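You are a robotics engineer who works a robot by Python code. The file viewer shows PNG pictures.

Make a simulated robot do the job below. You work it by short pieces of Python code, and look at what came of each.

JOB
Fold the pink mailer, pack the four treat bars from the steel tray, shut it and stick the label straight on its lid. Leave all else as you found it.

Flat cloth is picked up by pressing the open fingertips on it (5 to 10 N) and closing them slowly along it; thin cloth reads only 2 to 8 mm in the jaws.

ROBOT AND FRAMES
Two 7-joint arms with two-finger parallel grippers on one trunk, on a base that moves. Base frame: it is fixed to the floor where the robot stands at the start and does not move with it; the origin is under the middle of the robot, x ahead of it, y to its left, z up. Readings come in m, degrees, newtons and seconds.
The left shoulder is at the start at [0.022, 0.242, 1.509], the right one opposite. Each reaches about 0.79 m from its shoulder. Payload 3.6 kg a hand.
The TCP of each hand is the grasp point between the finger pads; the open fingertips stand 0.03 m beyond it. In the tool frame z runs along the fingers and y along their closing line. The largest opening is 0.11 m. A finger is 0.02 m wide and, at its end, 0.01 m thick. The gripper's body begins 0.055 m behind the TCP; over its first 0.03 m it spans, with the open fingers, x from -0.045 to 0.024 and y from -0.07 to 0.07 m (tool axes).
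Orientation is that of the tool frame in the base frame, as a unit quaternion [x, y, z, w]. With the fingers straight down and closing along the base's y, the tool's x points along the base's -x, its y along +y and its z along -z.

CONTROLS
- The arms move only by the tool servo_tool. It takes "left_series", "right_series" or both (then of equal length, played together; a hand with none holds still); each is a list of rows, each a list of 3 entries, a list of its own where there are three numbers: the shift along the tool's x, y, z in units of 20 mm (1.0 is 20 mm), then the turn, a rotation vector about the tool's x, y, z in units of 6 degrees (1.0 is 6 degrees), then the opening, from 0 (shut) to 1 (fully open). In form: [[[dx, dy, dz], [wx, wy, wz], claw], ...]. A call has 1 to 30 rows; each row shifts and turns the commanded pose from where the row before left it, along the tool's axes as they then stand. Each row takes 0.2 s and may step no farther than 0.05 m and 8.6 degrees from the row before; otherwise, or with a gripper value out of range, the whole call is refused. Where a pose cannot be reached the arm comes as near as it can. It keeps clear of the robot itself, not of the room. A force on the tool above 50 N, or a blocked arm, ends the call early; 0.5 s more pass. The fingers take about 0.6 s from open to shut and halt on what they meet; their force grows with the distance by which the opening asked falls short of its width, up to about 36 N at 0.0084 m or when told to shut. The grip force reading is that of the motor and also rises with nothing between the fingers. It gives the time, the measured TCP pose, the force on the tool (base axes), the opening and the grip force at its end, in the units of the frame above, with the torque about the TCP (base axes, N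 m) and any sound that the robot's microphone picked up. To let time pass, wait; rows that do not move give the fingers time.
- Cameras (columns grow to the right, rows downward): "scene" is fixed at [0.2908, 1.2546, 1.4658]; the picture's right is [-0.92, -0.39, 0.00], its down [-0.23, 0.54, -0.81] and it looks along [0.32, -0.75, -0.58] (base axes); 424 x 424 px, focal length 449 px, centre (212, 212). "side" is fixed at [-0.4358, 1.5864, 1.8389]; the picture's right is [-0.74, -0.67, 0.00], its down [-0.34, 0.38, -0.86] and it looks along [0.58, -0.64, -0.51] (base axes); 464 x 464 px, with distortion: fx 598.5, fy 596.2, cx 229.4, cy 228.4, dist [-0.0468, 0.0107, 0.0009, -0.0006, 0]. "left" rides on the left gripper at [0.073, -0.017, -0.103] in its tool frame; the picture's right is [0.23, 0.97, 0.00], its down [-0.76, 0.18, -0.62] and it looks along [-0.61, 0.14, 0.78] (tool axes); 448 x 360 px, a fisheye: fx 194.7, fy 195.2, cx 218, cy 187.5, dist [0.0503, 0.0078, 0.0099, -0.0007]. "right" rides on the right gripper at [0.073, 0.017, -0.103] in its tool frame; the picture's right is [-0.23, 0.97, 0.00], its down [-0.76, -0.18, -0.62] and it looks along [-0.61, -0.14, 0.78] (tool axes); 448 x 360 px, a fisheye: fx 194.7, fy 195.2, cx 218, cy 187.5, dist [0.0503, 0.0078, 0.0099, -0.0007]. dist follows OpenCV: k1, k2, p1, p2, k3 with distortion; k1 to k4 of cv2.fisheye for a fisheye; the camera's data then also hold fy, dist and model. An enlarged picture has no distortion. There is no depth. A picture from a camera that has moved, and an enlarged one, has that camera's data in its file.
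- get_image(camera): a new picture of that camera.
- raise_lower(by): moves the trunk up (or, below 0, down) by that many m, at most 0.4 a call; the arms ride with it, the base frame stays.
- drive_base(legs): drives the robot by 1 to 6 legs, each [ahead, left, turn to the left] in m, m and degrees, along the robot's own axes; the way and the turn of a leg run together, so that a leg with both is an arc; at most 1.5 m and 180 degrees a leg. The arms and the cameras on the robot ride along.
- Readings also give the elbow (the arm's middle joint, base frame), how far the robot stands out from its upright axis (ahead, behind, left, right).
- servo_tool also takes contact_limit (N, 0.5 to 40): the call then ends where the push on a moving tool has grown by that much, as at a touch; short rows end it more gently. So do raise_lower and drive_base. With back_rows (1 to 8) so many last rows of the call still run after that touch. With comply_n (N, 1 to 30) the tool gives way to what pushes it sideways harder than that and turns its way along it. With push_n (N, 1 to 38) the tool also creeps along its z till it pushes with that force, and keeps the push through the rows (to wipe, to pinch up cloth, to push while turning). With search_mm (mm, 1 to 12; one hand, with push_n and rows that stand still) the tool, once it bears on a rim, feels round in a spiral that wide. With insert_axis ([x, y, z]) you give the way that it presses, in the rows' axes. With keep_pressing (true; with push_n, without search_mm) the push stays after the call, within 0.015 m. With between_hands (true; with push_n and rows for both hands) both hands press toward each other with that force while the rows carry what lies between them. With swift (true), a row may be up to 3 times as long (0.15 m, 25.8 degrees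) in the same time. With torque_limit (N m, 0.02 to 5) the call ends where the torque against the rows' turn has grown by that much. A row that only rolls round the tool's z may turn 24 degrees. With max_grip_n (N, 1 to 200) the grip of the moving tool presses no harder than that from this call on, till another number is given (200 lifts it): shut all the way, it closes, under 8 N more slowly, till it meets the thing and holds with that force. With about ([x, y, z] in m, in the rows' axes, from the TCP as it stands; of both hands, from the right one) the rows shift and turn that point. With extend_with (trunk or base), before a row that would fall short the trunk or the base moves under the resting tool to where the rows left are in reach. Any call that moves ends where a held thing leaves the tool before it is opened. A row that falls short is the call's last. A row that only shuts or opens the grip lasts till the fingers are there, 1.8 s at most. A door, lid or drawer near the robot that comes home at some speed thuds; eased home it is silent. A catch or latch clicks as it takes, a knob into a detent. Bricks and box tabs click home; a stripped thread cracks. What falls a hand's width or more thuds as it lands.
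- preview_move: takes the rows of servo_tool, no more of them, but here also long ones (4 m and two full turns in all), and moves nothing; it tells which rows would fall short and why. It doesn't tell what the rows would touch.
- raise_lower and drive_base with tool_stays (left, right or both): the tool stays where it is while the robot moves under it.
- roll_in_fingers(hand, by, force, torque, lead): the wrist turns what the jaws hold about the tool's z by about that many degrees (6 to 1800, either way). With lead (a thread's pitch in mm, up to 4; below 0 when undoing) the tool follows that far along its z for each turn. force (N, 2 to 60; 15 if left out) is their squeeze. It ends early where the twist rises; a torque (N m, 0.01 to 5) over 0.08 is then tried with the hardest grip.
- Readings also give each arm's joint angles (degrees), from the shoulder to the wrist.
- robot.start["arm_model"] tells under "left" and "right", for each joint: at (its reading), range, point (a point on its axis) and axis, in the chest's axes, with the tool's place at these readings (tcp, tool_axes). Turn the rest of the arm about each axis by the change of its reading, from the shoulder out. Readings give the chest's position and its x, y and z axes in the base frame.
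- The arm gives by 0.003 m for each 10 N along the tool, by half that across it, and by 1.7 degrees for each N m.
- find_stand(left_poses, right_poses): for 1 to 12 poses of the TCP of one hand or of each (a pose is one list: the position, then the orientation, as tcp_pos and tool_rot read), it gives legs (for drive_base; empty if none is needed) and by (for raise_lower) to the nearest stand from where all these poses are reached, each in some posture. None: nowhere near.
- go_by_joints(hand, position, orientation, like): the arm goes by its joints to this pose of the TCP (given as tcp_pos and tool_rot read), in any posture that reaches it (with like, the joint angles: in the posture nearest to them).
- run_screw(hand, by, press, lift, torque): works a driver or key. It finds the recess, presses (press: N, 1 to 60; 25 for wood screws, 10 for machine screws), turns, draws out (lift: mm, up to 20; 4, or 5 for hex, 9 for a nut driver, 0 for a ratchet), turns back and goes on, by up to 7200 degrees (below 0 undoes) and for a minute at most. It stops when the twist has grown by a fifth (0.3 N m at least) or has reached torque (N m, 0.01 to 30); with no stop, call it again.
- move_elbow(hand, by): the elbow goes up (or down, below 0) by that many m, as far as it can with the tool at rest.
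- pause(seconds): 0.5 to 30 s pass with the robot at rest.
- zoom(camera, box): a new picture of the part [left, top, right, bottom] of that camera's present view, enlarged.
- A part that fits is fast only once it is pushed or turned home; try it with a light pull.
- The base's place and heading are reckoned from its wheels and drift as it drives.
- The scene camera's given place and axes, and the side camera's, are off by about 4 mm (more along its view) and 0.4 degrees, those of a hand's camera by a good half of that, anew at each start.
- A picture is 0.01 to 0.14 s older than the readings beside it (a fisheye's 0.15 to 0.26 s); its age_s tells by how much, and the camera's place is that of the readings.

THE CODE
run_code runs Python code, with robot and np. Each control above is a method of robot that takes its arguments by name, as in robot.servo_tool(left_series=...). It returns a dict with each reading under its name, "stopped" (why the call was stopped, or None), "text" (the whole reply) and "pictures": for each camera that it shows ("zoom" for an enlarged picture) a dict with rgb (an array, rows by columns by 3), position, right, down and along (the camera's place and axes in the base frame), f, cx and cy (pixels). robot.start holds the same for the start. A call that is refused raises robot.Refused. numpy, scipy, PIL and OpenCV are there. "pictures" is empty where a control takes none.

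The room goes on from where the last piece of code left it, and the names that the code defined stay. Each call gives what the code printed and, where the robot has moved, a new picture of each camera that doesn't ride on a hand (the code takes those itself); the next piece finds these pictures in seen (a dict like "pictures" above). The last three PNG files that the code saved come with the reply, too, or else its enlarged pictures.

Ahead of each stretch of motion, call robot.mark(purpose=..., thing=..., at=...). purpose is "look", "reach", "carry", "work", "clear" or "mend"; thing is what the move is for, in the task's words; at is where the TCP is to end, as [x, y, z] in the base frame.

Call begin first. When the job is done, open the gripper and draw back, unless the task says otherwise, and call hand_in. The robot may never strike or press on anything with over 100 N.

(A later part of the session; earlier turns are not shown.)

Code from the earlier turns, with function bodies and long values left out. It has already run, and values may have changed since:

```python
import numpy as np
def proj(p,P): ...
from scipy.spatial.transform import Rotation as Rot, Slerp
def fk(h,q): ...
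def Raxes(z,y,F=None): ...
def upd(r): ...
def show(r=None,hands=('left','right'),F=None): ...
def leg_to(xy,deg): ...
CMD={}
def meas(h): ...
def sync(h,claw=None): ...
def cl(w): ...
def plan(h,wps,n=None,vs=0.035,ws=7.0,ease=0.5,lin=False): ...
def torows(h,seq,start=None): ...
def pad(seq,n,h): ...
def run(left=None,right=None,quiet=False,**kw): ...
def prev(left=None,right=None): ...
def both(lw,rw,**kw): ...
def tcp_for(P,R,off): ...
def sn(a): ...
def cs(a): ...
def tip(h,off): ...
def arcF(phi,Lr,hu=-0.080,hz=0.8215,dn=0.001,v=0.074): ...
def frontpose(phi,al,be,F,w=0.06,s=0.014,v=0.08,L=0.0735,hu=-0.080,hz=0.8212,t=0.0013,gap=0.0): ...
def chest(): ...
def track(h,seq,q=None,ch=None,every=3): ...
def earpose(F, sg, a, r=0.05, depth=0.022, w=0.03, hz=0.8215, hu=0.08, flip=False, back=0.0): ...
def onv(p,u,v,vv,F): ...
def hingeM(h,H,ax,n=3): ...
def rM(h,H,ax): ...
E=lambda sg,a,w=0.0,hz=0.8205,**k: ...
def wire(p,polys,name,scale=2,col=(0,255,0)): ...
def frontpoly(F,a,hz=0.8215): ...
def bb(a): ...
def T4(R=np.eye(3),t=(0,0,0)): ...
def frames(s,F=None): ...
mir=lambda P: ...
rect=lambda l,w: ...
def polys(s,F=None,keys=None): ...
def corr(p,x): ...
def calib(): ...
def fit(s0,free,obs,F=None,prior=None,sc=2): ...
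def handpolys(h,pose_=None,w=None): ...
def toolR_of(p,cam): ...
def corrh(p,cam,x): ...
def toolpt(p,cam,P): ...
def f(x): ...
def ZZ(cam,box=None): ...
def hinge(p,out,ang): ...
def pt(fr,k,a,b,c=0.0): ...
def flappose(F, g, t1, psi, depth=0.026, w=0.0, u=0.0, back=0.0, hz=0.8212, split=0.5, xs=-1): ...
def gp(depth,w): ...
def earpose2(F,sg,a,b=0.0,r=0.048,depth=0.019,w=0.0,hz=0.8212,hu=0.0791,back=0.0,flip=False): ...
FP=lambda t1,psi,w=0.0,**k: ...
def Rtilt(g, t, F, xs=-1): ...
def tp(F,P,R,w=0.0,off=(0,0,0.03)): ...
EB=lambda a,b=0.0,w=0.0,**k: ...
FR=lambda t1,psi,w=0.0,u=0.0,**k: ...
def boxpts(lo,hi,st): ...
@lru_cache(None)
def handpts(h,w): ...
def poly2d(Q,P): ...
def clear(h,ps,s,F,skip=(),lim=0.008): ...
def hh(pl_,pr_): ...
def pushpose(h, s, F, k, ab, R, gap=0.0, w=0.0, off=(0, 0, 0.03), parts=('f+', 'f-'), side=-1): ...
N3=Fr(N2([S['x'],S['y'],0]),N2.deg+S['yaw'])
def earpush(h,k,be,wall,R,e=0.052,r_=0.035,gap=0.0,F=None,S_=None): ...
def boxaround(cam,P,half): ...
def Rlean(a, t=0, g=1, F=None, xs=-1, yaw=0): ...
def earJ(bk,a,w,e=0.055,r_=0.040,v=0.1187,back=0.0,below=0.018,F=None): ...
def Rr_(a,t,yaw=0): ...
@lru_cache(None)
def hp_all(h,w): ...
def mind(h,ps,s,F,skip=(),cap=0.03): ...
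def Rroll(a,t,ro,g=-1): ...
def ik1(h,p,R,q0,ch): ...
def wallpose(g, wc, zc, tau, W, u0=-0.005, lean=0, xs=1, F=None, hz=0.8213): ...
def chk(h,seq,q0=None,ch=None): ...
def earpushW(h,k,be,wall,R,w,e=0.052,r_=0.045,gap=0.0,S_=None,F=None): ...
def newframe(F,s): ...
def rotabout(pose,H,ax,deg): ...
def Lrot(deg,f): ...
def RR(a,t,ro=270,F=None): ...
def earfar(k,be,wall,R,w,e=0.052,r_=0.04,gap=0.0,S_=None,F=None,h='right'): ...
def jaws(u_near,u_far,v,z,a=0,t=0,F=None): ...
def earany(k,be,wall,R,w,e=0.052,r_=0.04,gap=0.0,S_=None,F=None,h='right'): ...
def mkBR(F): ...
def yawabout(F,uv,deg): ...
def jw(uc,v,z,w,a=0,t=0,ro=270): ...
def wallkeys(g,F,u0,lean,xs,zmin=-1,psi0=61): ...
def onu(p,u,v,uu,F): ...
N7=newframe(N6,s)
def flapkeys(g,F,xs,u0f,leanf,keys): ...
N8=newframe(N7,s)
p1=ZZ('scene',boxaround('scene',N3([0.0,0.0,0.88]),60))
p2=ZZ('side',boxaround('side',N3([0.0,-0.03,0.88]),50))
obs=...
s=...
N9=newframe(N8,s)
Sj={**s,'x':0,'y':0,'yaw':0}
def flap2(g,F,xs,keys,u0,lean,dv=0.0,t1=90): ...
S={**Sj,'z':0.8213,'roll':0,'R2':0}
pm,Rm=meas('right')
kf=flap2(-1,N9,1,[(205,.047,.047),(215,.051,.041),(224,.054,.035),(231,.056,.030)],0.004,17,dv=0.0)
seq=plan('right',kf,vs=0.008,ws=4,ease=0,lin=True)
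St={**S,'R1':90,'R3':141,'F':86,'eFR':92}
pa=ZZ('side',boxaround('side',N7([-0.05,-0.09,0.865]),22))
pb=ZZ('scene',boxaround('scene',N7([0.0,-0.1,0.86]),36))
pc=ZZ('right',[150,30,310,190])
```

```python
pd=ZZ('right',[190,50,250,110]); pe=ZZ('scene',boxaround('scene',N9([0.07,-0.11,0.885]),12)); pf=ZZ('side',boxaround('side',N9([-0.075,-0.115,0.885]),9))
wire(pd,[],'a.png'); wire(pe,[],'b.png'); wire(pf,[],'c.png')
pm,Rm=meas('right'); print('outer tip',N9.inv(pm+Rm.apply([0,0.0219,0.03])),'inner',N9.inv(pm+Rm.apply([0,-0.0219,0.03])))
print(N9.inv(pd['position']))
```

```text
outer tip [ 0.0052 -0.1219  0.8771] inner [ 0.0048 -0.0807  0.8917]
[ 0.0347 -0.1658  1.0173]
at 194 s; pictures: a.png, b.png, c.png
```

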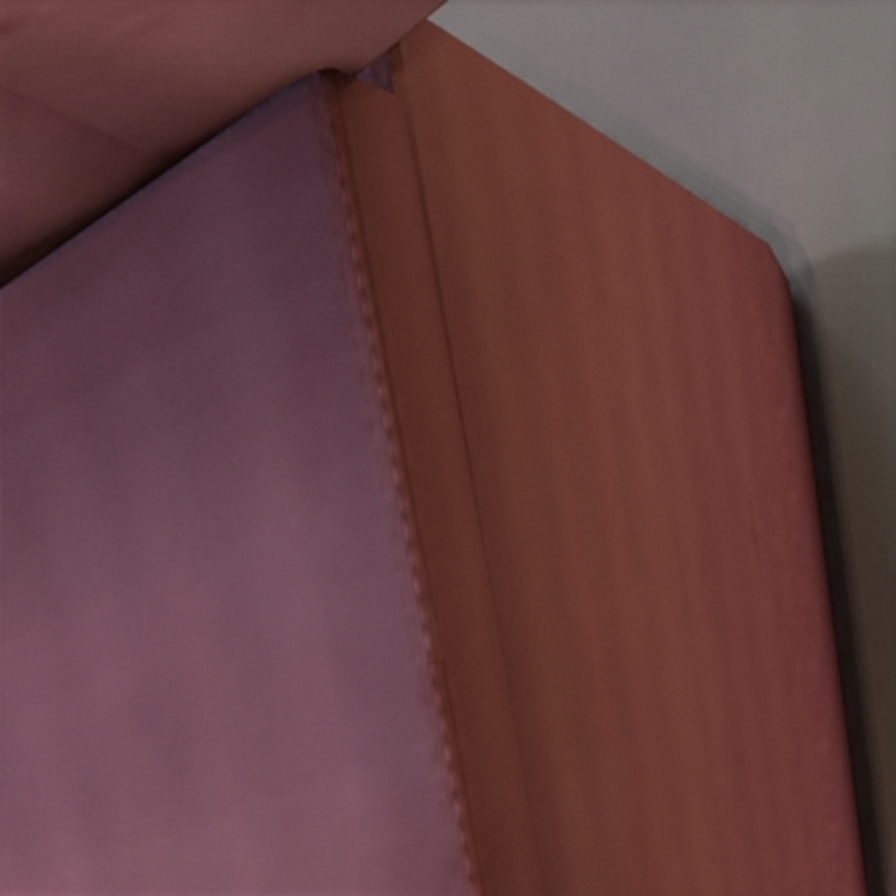

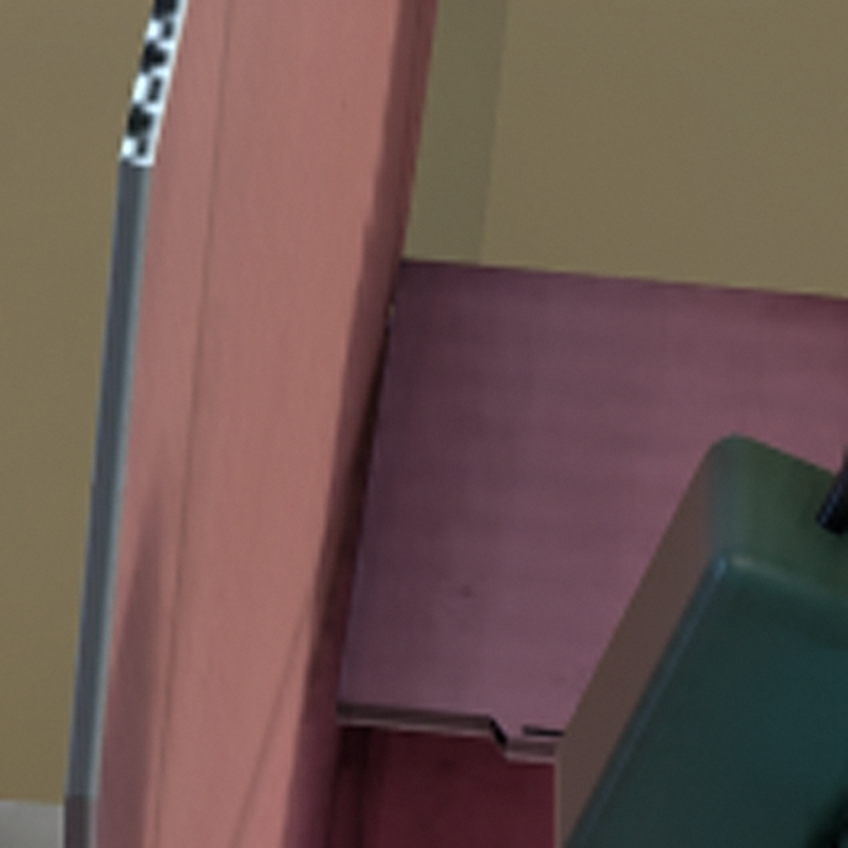

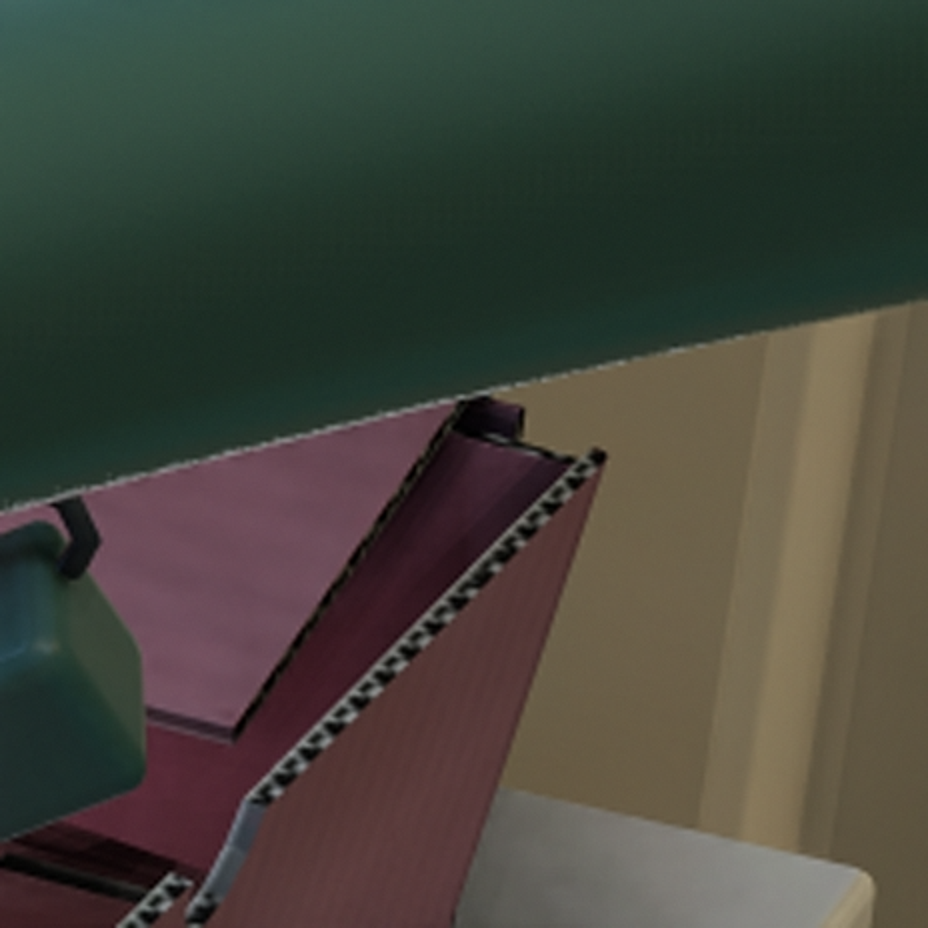

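```python
obs=[(pb,'Bk',(0.071,0.120),(80,617)),(pb,'F',(0.073,-0.120),(757,690)),(pa,'F',(0.073,-0.120),(243,910)),(pf,'F',(0.073,0.120),(598,455)),(pf,'R3',(0.072,-0.074),(235,735)),(pf,'R1',(0.073,-0.08),(518,412)),
(pa,'eBR',(0.076,0.007),(182,597)),(pa,'eBR',(0.072,0.003),(160,612)),(pa,'base',(-0.026,-0.118),(381,632)),(pa,'base',(-0.08,-0.123),(685,692)),
(pe,'R3',(0.0,0.077),(402,262)),(pe,'R3',(0.072,0.074),(340,715)),(pb,'base',(0.058,-0.118),(223,517)),(pb,'base',(-0.058,-0.118),(622,555)),
(pd,'R3',(0.0,0.077),(325,75)),(pd,'R1',(0.073,0.08),(398,48)),(pd,'R1',(0.0,0.08),(780,262)),(pc,'R3',(0.072,0.074),(67,419)),(pc,'dR',(0.016,0.006),(412,177)),(pc,'dR',(0.03,0.015),(474,105))]
s=fit({**S,'R1':90,'R2':10,'R3':100,'F':81,'eBR':105},['x','y','yaw','Bk','F','eBR','R1','R2','R3'],obs,F=N9,prior={'Bk':3,'yaw':30,'R2':100,'R3':100})
N10=newframe(N9,s); Sj={**s,'x':0,'y':0,'yaw':0,'eFR':92}
wire(pd,polys(Sj,N10),'a.png'); wire(pa,polys(Sj,N10),'b.png'); wire(pf,polys(Sj,N10),'c.png')
show(F=N10); print(N10.deg,N10.c)
print('outer tip',N10.inv(pm+Rm.apply([0,0.0219,0.03])),'inner',N10.inv(pm+Rm.apply([0,-0.0219,0.03])))
```

```text
{'x': 0.0008, 'y': 0.002, 'yaw': -0.8, 'Bk': 91.0, 'F': 80.4, 'eBR': 107.0, 'R1': 90.7, 'R2': 14.8, 'R3': 93.6}
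res mm [1.6 1.8 3.  1.6 0.7 0.8 0.4 0.8 2.3 0.3 1.3 0.4 3.  1.2 2.1 3.3 0.5 2.9 5.5 1.3]
t 193.9 stopped: stopped in row 4 (right hand): the force on the tool changed by as much as was asked; the commanded pose now lies on the row's line, as far along as the tool got
  left tcp(box) [0.0155 0.1149 0.8684] F [-0.1671  2.1522  1.4   ] T [-0.0145 -0.0281  0.08  ] w 0.0021 gf 36.4 
     q [73.8, 23.1, -98.4, 112.4, 75.5, -102.2, 129.1] elbow [0.4143, 0.2742, 1.0986]
  right tcp(box) [-0.0031 -0.113   0.9114] F [-1.4547 -2.8078  4.4   ] T [-0.0037  0.0411 -0.05  ] w 0.0437 gf 5.2 
     q [62.1, 59.5, -82.3, 133.8, -153.2, 75.2, 62.3] elbow [0.4787, -0.5619, 1.1173]
8.954223682244074 [ 0.5518 -0.0992  0.    ]
outer tip [ 0.0061 -0.1238  0.8771] inner [ 0.0051 -0.0826  0.8917]
at 194 s; pictures: a.png, b.png, c.png
```

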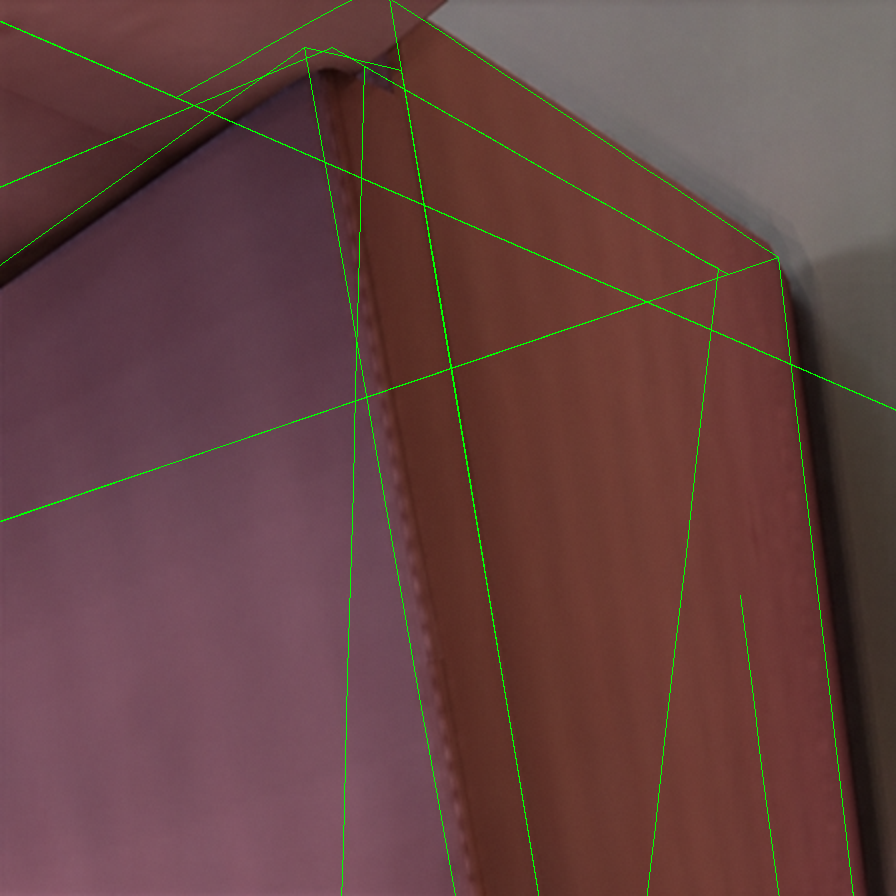

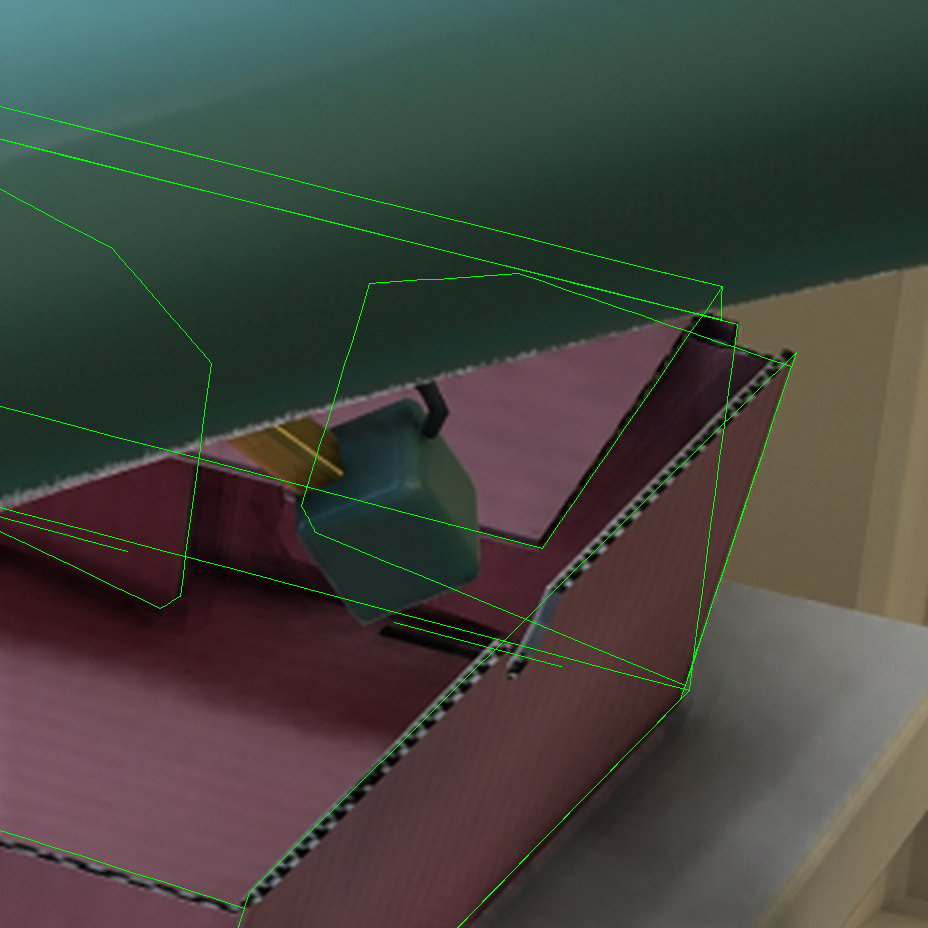

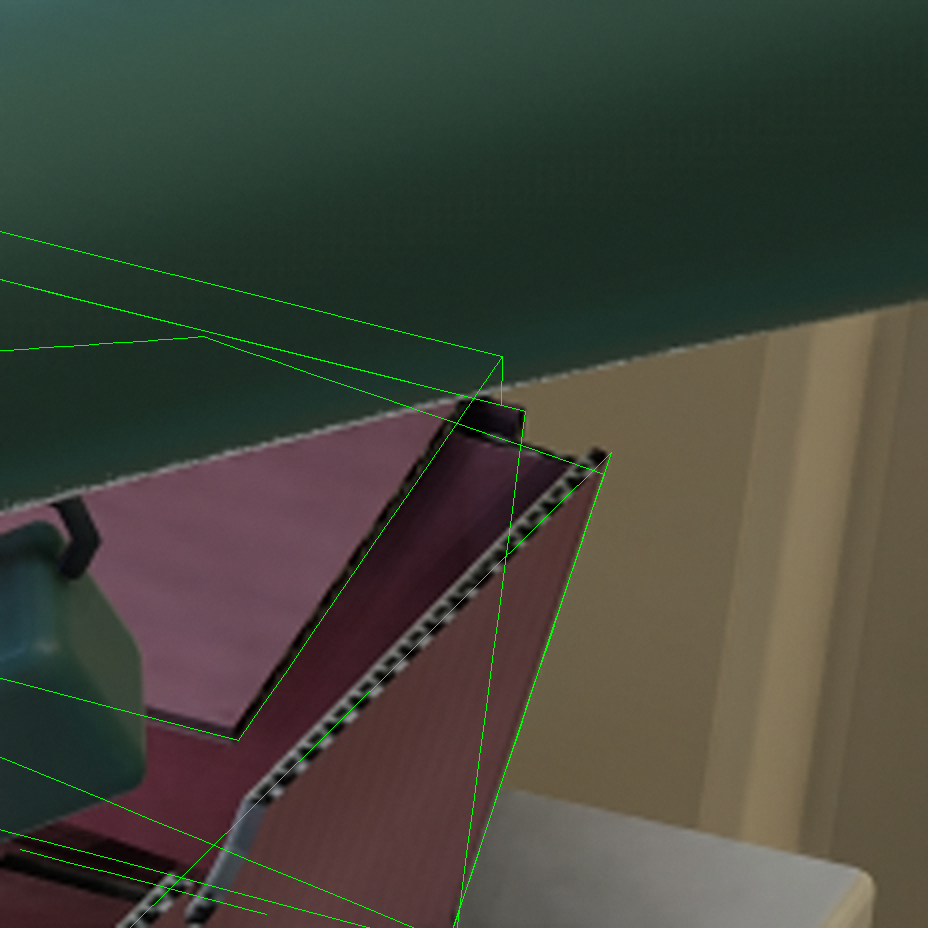

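```python
S=dict(Sj); S['eFR']=103
sync('left',0.0); sync('right',cl(0.0437))
Hb=N10([0.0791,0,0.8213]); axb=-N10.R[:,1]
x=rotabout(CMD['left'],Hb,axb,-1.3); Lb=[x[0]+[0,0,-0.0012],x[1],0.0]
c=CMD['right']
w1=[c[0]+N10.R@[0,-0.003,-0.002],c[1],c[2]]; w2=[c[0]+N10.R@[0,-0.0135,-0.004],c[1],c[2]]
robot.mark(purpose='mend',thing='front-right ear of the pink mailer',at=[float(x) for x in w2[0]])
r=run(left=plan('left',[Lb],n=2),right=plan('right',[w1,w2],n=5,ease=0,lin=True))
St={**S,'R1':81,'R3':105,'eFR':90,'eBR':92}
pa=ZZ('side',boxaround('side',N7([-0.05,-0.09,0.865]),22))
pb=ZZ('scene',boxaround('scene',N7([0.0,-0.1,0.86]),36))
pc=ZZ('right',[150,30,310,190])
wire(pa,polys(St,N10),'a.png'); wire(pb,polys(St,N10),'b.png'); wire(pc,polys(St,N10),'c.png')
show(F=N10)
```

```text
left err mm [-0.   0.1 -0. ] deg 0.5
   right err mm [2.1 5.1 1.2] deg 0.49
t 195.3 stopped: None
  left tcp(box) [-0.0298  0.0228  0.8686] F [-0.6188 -1.399   3.3   ] T [-0.0066 -0.1215 -0.11  ] w 0.0021 gf 36.3 
     q [74.1, 23.0, -98.0, 111.7, 77.2, -101.7, 127.7] elbow [0.4138, 0.2716, 1.0999]
  right tcp(box) [-0.0624 -0.2119  0.9086] F [-1.7118  5.1961  4.8   ] T [0.3297 0.0086 0.01  ] w 0.0447 gf 3.2 
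     q [61.1, 61.5, -81.9, 133.2, -151.7, 72.3, 61.0] elbow [0.4728, -0.5699, 1.12]
t 195.3 stopped: None
  left tcp(box) [0.0165 0.1151 0.8686] F [-0.5298 -1.435   3.3   ] T [ 0.0011 -0.1217 -0.11  ] w 0.0021 gf 36.3 
     q [74.1, 23.0, -98.0, 111.7, 77.2, -101.7, 127.7] elbow [0.4138, 0.2716, 1.0999]
  right tcp(box) [-0.0014 -0.1212  0.9086] F [-2.0343  5.0785  4.8   ] T [0.3286 0.0292 0.01  ] w 0.0447 gf 3.2 
     q [61.1, 61.5, -81.9, 133.2, -151.7, 72.3, 61.0] elbow [0.4728, -0.5699, 1.12]
at 195 s; pictures: scene, side, a.png, b.png, c.png
```

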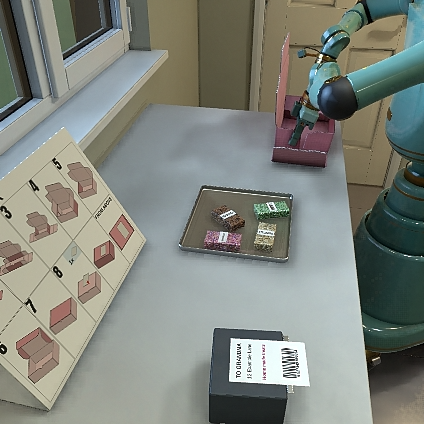

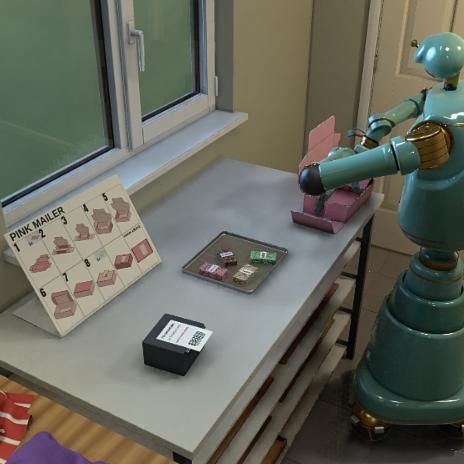

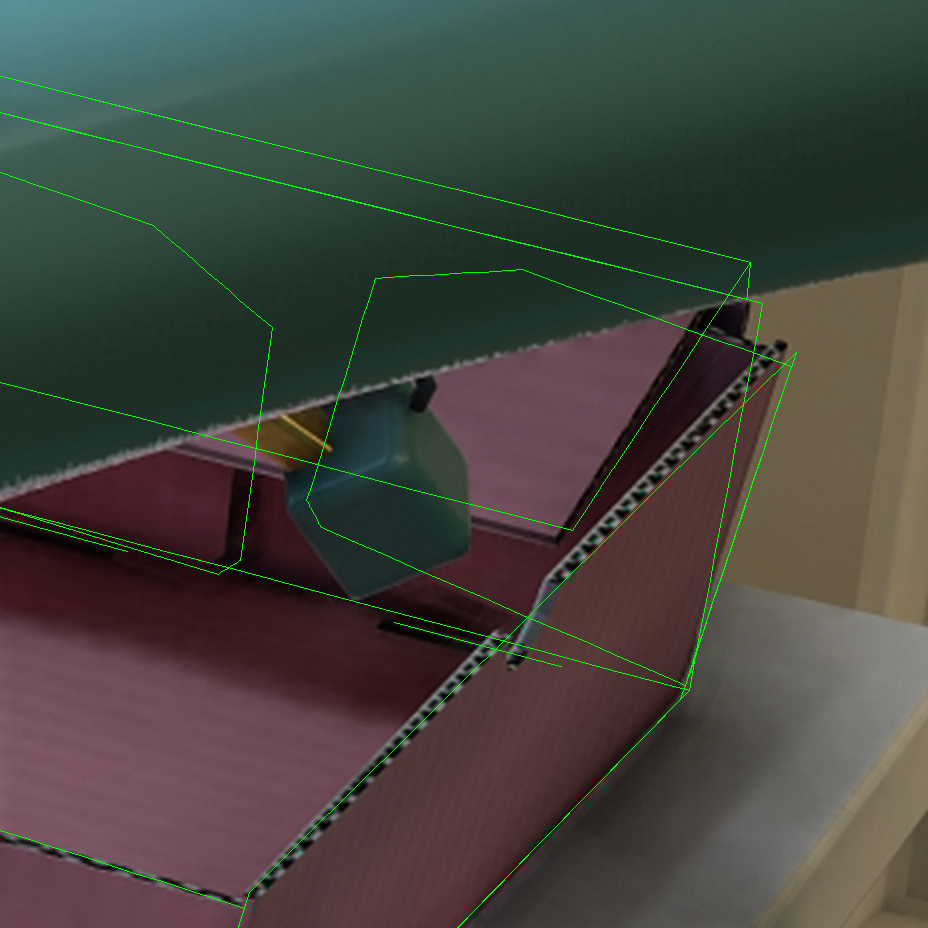

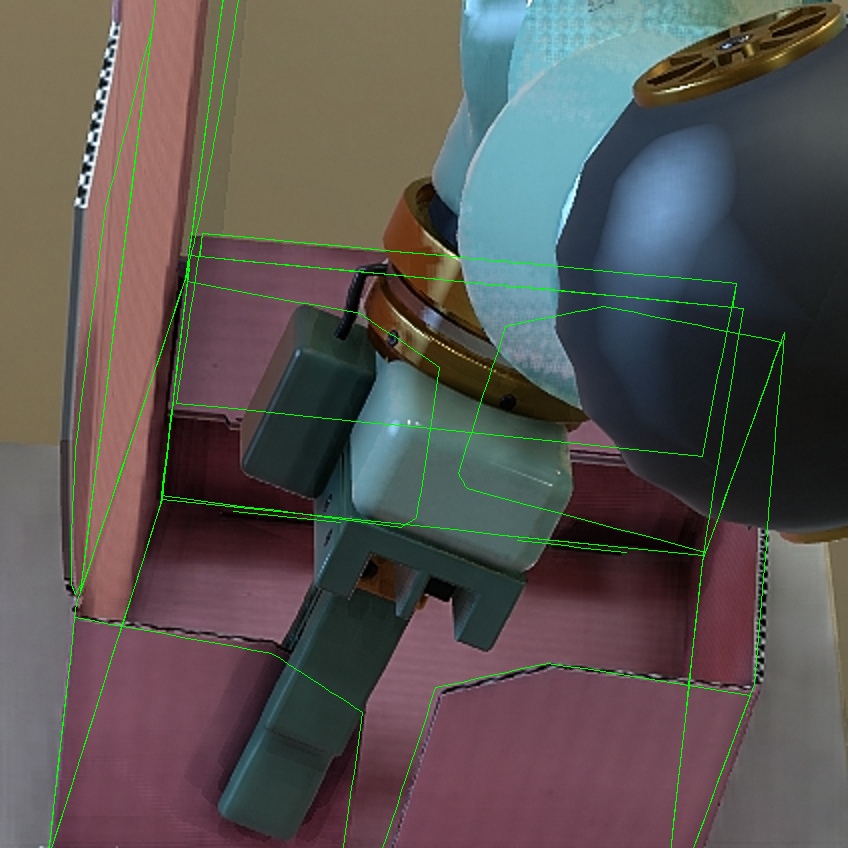

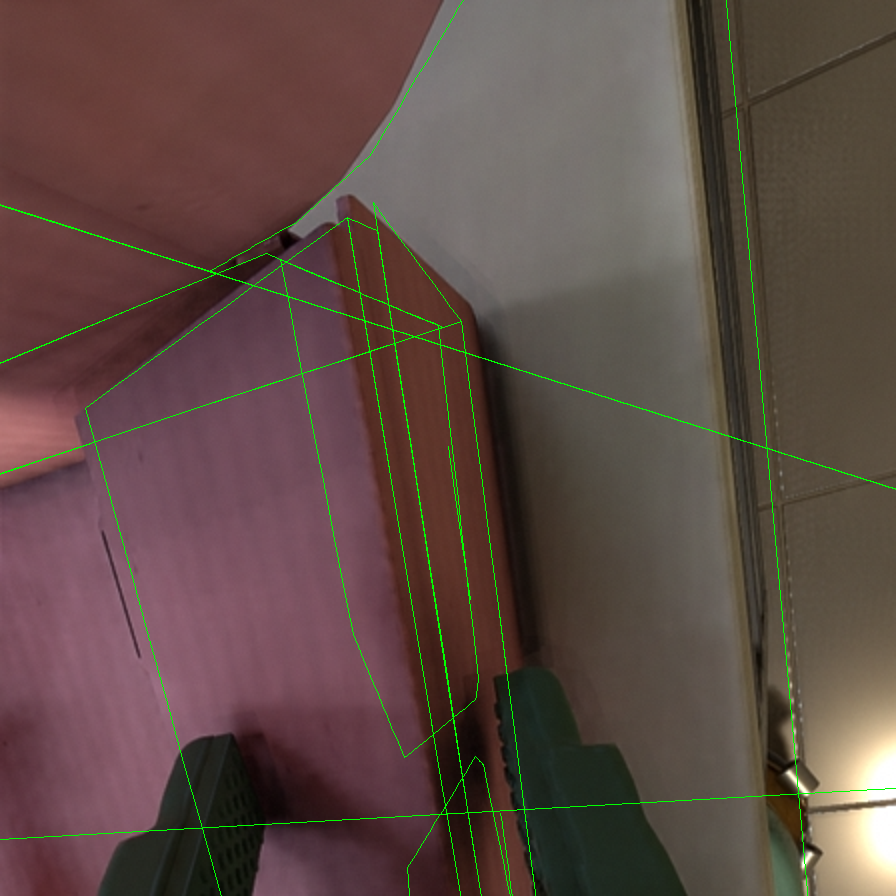

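```python
pl=ZZ('left'); St={**S,'R1':85,'R2':10,'R3':108,'eFR':103,'eBR':95}
print(proj(pl,N10([-0.03,-0.11,0.86])),N10.inv(pl['position']))
wire(pl,polys(St,N10),'a.png')
pg=ZZ('side',boxaround('side',N10([-0.03,-0.11,0.85]),12)); 
def bright(p,name,g=0.55,pl_=None):
    q=dict(p); q['rgb']=(255*(p['rgb']/255.)**g).astype(np.uint8); wire(q,pl_ or [],name)
bright(pg,'b.png'); 
ph=ZZ('left',[0,40,90,170]); bright(ph,'c.png',0.7)
```

```text
[[-72.4446  60.1992]] [-0.0829  0.0869  0.9386]
at 195 s; pictures: a.png, b.png, c.png
```

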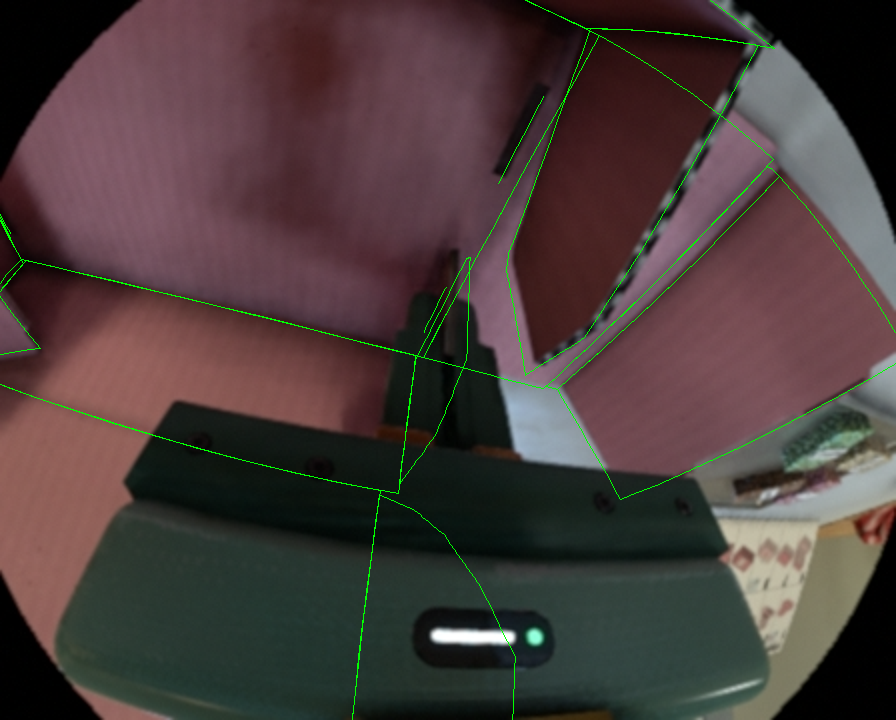

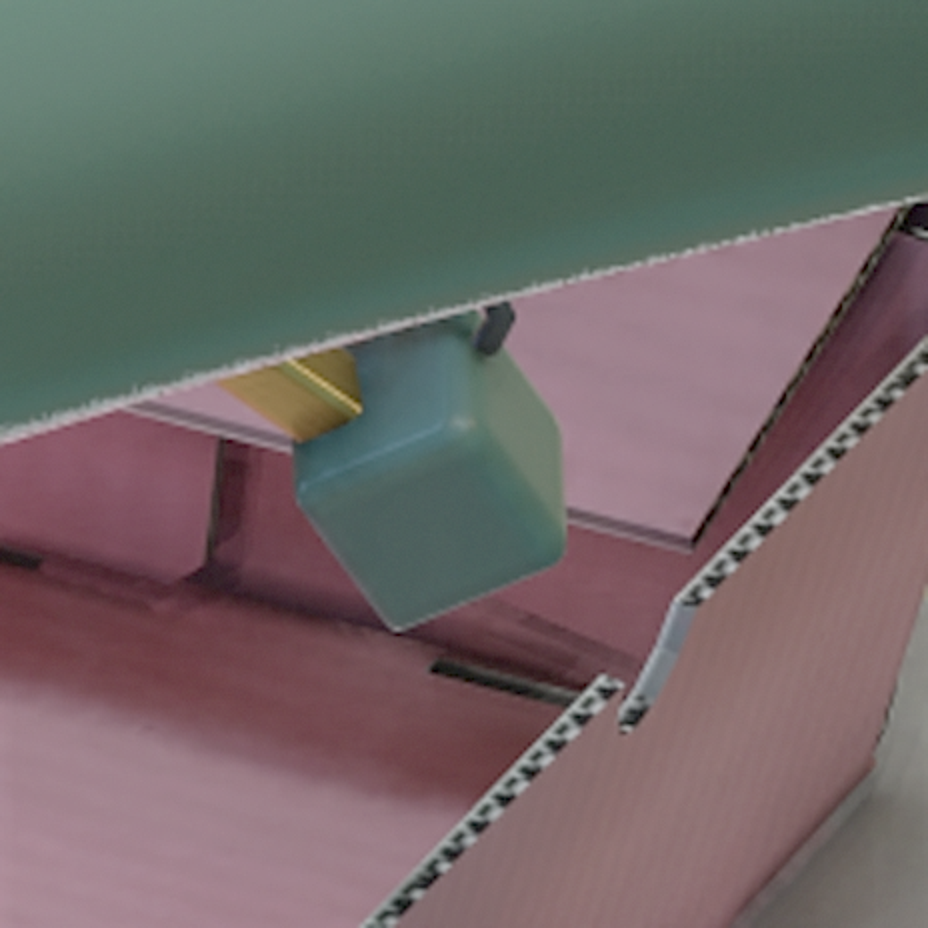

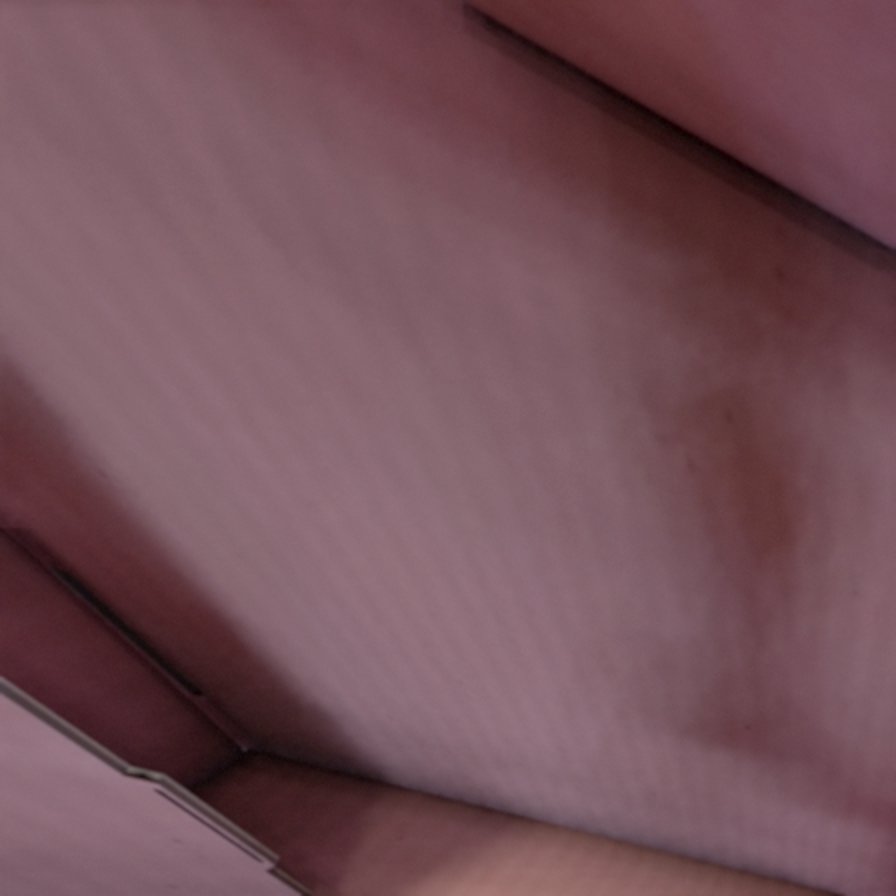

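```python
S.update(R1=85,R2=10,R3=108,eFR=90,eBR=95,Bk=89.5)
pm,Rm=meas('right'); c=CMD['right']; dv=(pm-c[0])@N10.R[:,1]
Rn=[c[0]+N10.R[:,1]*(dv+0.0005),c[1],c[2]]
def RLx(a=0,t=0,ro=0,F=None): return Rlean(a,t,g=1,F=F or N10)*Rot.from_euler('z',ro,degrees=True)
print(RLx(0,0,-90).as_matrix()[:,0]@N10.R)
c=CMD['left']; zt=c[1].apply([0,0,1.])
wL=[[c[0],c[1],cl(0.02)],[c[0]-0.03*zt+[0,0,0.004],c[1],cl(0.026)],tp(N10,(0.002,0.120,0.908),RLx(12,0,-8),0.035),tp(N10,(0.0,0.122,0.918),RLx(3,0,-55),0.06),tp(N10,(0.0,0.123,0.908),RLx(0,0,-90),0.074)]
sL=plan('left',wL,vs=0.025,ws=8); Rp=[pm,Rm,cl(0.045)]
for x in sL: print(N10.inv(x[0]+x[1].apply([0,0,.03])).round(3),round(x[2]*.11,3),clear('left',x,{**S,'Bk':82,'eBL':88},N10,lim=0.008),hh(x,Rp))
prev(left=sL)
```

```text
[-0. -1.  0.]
[0.026 0.116 0.84 ] 0.018 [('f+', 'eBL', 0.6)] 0.134
[0.023 0.115 0.849] 0.022 [('f+', 'eBL', 2.3)] 0.134
[0.017 0.115 0.87 ] 0.026 [('f+', 'eBL', 4.6)] 0.134
[0.009 0.117 0.892] 0.03 [] 0.139
[0.002 0.12  0.908] 0.035 [] 0.144
[0.001 0.121 0.911] 0.039 [] 0.143
[0.001 0.122 0.914] 0.043 [] 0.144
[0.001 0.122 0.916] 0.047 [] 0.137
[0.001 0.122 0.917] 0.052 [] 0.128
[0.    0.122 0.918] 0.056 [] 0.122
[0.    0.122 0.918] 0.06 [] 0.119
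[0.    0.122 0.917] 0.063 [] 0.116
[0.    0.123 0.916] 0.066 [] 0.114
[0.    0.123 0.914] 0.068 [] 0.114
[0.    0.123 0.912] 0.071 [] 0.116
[0.    0.123 0.91 ] 0.072 [] 0.117
[0.    0.123 0.908] 0.074 [] 0.118
preview left 17 every row is in reach
at 195 s; pictures: scene, side
```

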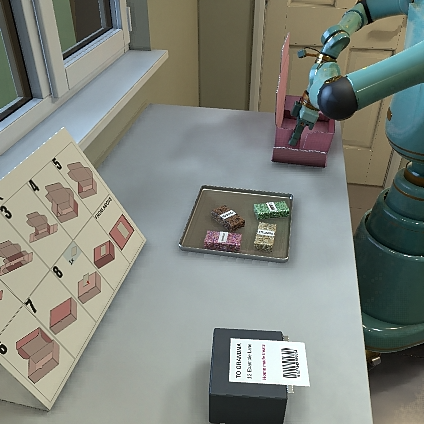

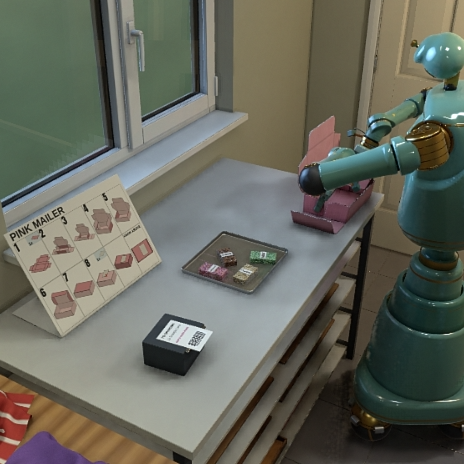

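```python
robot.mark(purpose='mend',thing='front and back walls of the pink mailer',at=[float(x) for x in sL[-1][0]])
r=run(left=[CMD['left']]*2+sL+[sL[-1]],right=plan('right',[Rn],n=2))
St={**S,'Bk':82,'eBL':85}
p1=ZZ('scene',boxaround('scene',N3([0.0,0.0,0.88]),60)); wire(p1,polys(St,N10),'a.png')
p2=ZZ('side',boxaround('side',N3([0.0,-0.03,0.88]),50)); wire(p2,polys(St,N10),'b.png')
pl=ZZ('left'); wire(pl,polys(St,N10),'c.png'); p3=ZZ('right')
show(F=N10)
```

```text
left err mm [2.5 1.7 1.1] deg 0.36
   right err mm [ 1.   3.1 -0.6] deg 0.26
t 200.1 stopped: None
  left tcp(box) [-0.0433  0.0335  0.9391] F [-0.5098  0.011  -0.2   ] T [-0.0119 -0.0076  0.01  ] w 0.0744 gf 0.0 
     q [129.6, -1.5, -146.5, 110.3, 129.5, -36.3, 171.8] elbow [0.4416, 0.1578, 1.3652]
  right tcp(box) [-0.0631 -0.2082  0.9068] F [0.4774 0.3035 2.1   ] T [ 0.0293 -0.0065  0.    ] w 0.0437 gf 0.8 
     q [61.6, 60.5, -82.8, 133.0, -152.8, 73.3, 61.8] elbow [0.476, -0.5683, 1.1211]
t 200.1 stopped: None
  left tcp(box) [0.0023 0.1249 0.9391] F [-0.5095 -0.021  -0.2   ] T [-0.0114 -0.0083  0.01  ] w 0.0744 gf 0.0 
     q [129.6, -1.5, -146.5, 110.3, 129.5, -36.3, 171.8] elbow [0.4416, 0.1578, 1.3652]
  right tcp(box) [-0.0023 -0.1175  0.9068] F [0.4574 0.3329 2.1   ] T [ 0.0296 -0.0047  0.    ] w 0.0437 gf 0.8 
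     q [61.6, 60.5, -82.8, 133.0, -152.8, 73.3, 61.8] elbow [0.476, -0.5683, 1.1211]
at 200 s; pictures: scene, side, a.png, b.png, c.png
```

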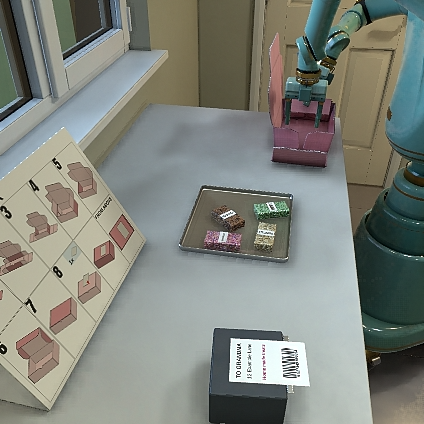

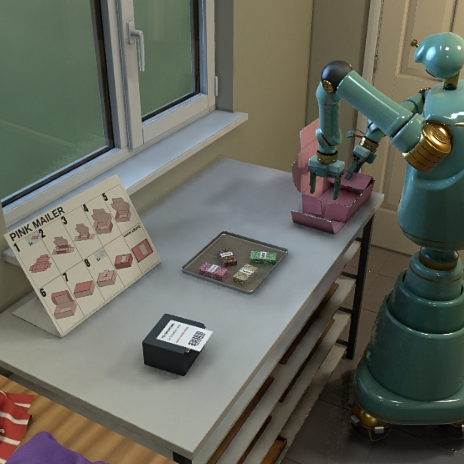

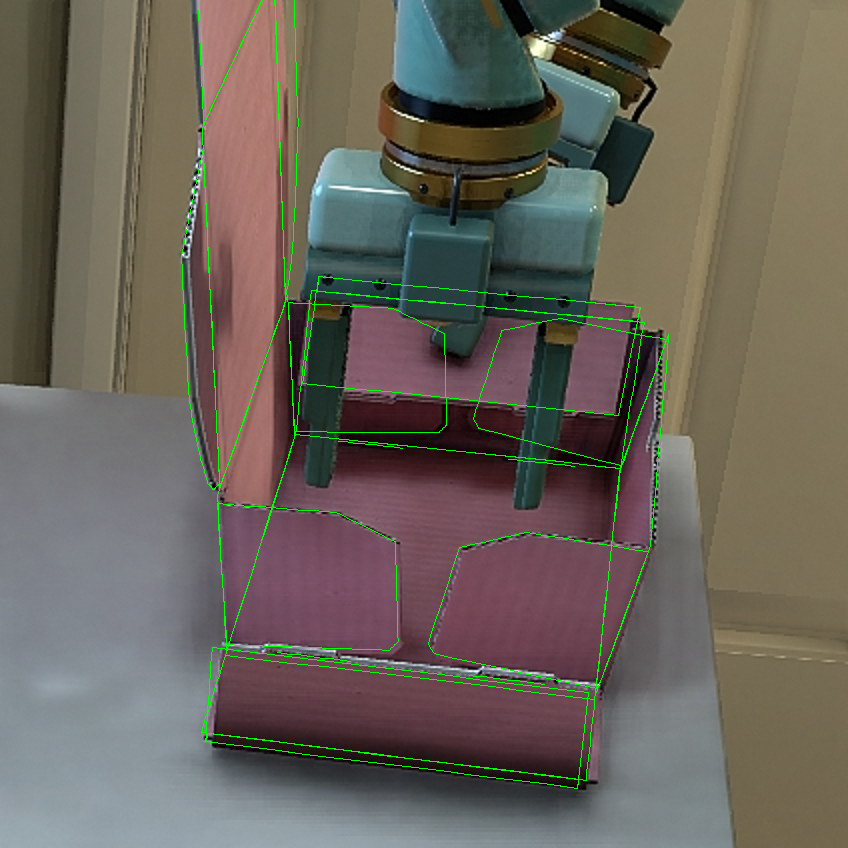

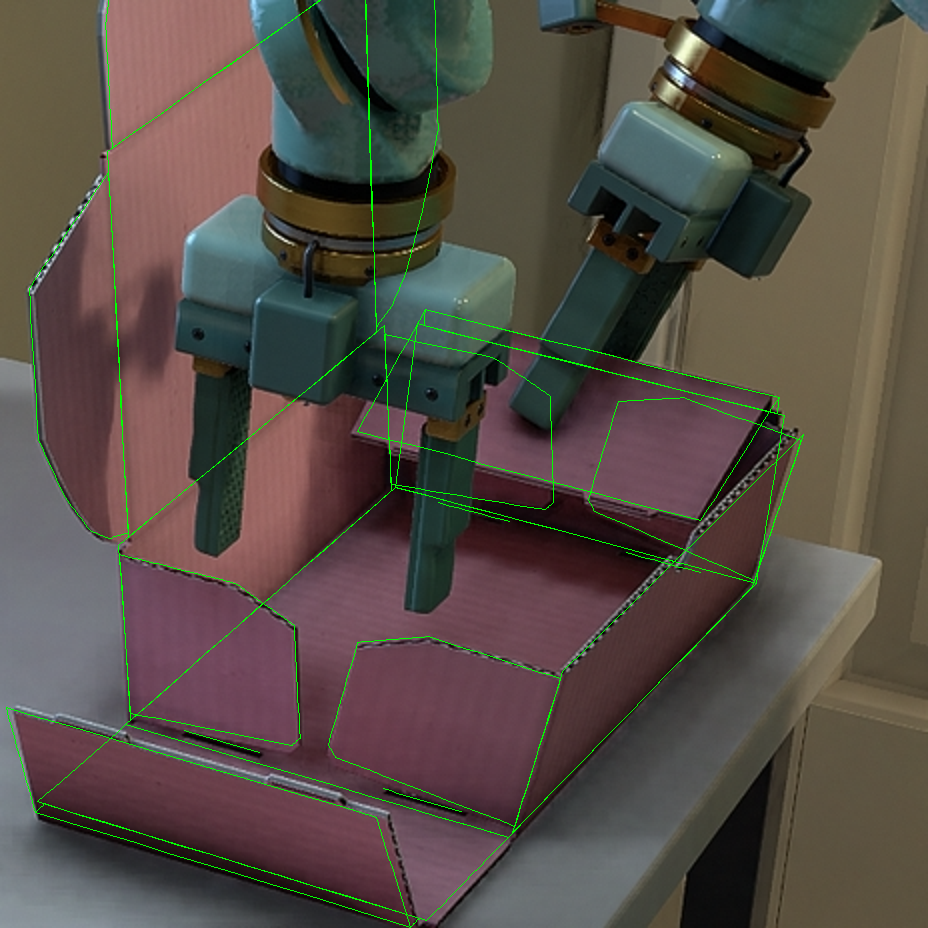

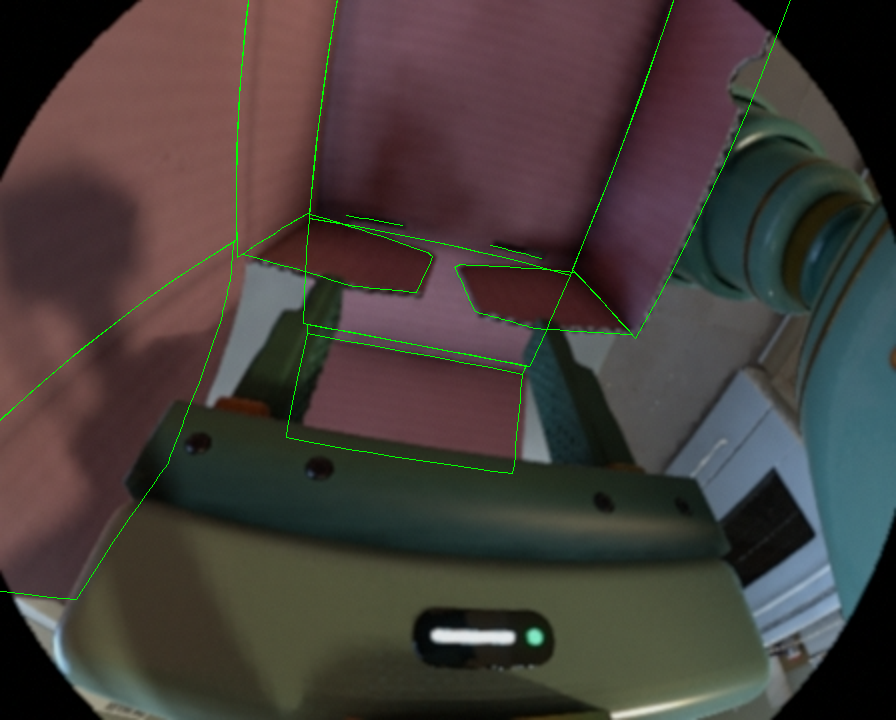

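```python
sq=[tp(N10,(-0.002,0.1235,z),RLx(0,0,-90),w) for z,w in((0.902,0.074),(0.896,0.073),(0.8925,0.067),(0.8895,0.061),(0.8872,0.056))]
prev(left=sq)
robot.mark(purpose='work',thing='front and back walls of the pink mailer',at=[float(x) for x in sq[-1][0]])
r=run(left=sq+[sq[-1]])
St={**S,'Bk':88.5,'F':88.5,'eBL':85}
p1=ZZ('scene',boxaround('scene',N3([0.0,0.0,0.88]),60)); wire(p1,polys(St,N10),'a.png')
p2=ZZ('side',boxaround('side',N10([0.0,-0.04,0.87]),40)); wire(p2,polys(St,N10),'b.png')
pc=ZZ('right',[150,30,310,190]); wire(pc,polys(St,N10),'c.png')
show(F=N10)
```

```text
preview left 5 left hand would fall short: row 3 (row 3: joint 3, 7 at its end (1 is at the shoulder); short by 0.005 m and 1.0 degrees; another posture of the arm reaches the last pose; with extend_with the robot looks for a place from which the rows are in reach)
   left err mm [ 4.1 -0.3  9.8] deg 0.68
t 201.0 stopped: None
  left tcp(box) [-0.0436  0.0321  0.927 ] F [ 0.2494 -0.2604 -0.8   ] T [-0.0022 -0.0098  0.05  ] w 0.0672 gf 0.1 
     q [127.7, -2.1, -147.3, 109.4, 128.4, -35.3, 171.8] elbow [0.4486, 0.156, 1.3587]
t 201.0 stopped: None
  left tcp(box) [0.0021 0.1235 0.927 ] F [ 0.2652 -0.2443 -0.8   ] T [-0.0016 -0.0099  0.05  ] w 0.0672 gf 0.1 
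     q [127.7, -2.1, -147.3, 109.4, 128.4, -35.3, 171.8] elbow [0.4486, 0.156, 1.3587]
  right tcp(box) [-0.0024 -0.1175  0.9069] F [-0.6759  0.2077  1.9   ] T [ 0.0936  0.0156 -0.01  ] w 0.0437 gf 1.1 
     q [61.6, 60.5, -82.8, 133.0, -152.8, 73.3, 61.8] elbow [0.476, -0.5683, 1.1211]
at 201 s; pictures: scene, side, a.png, b.png, c.png
```

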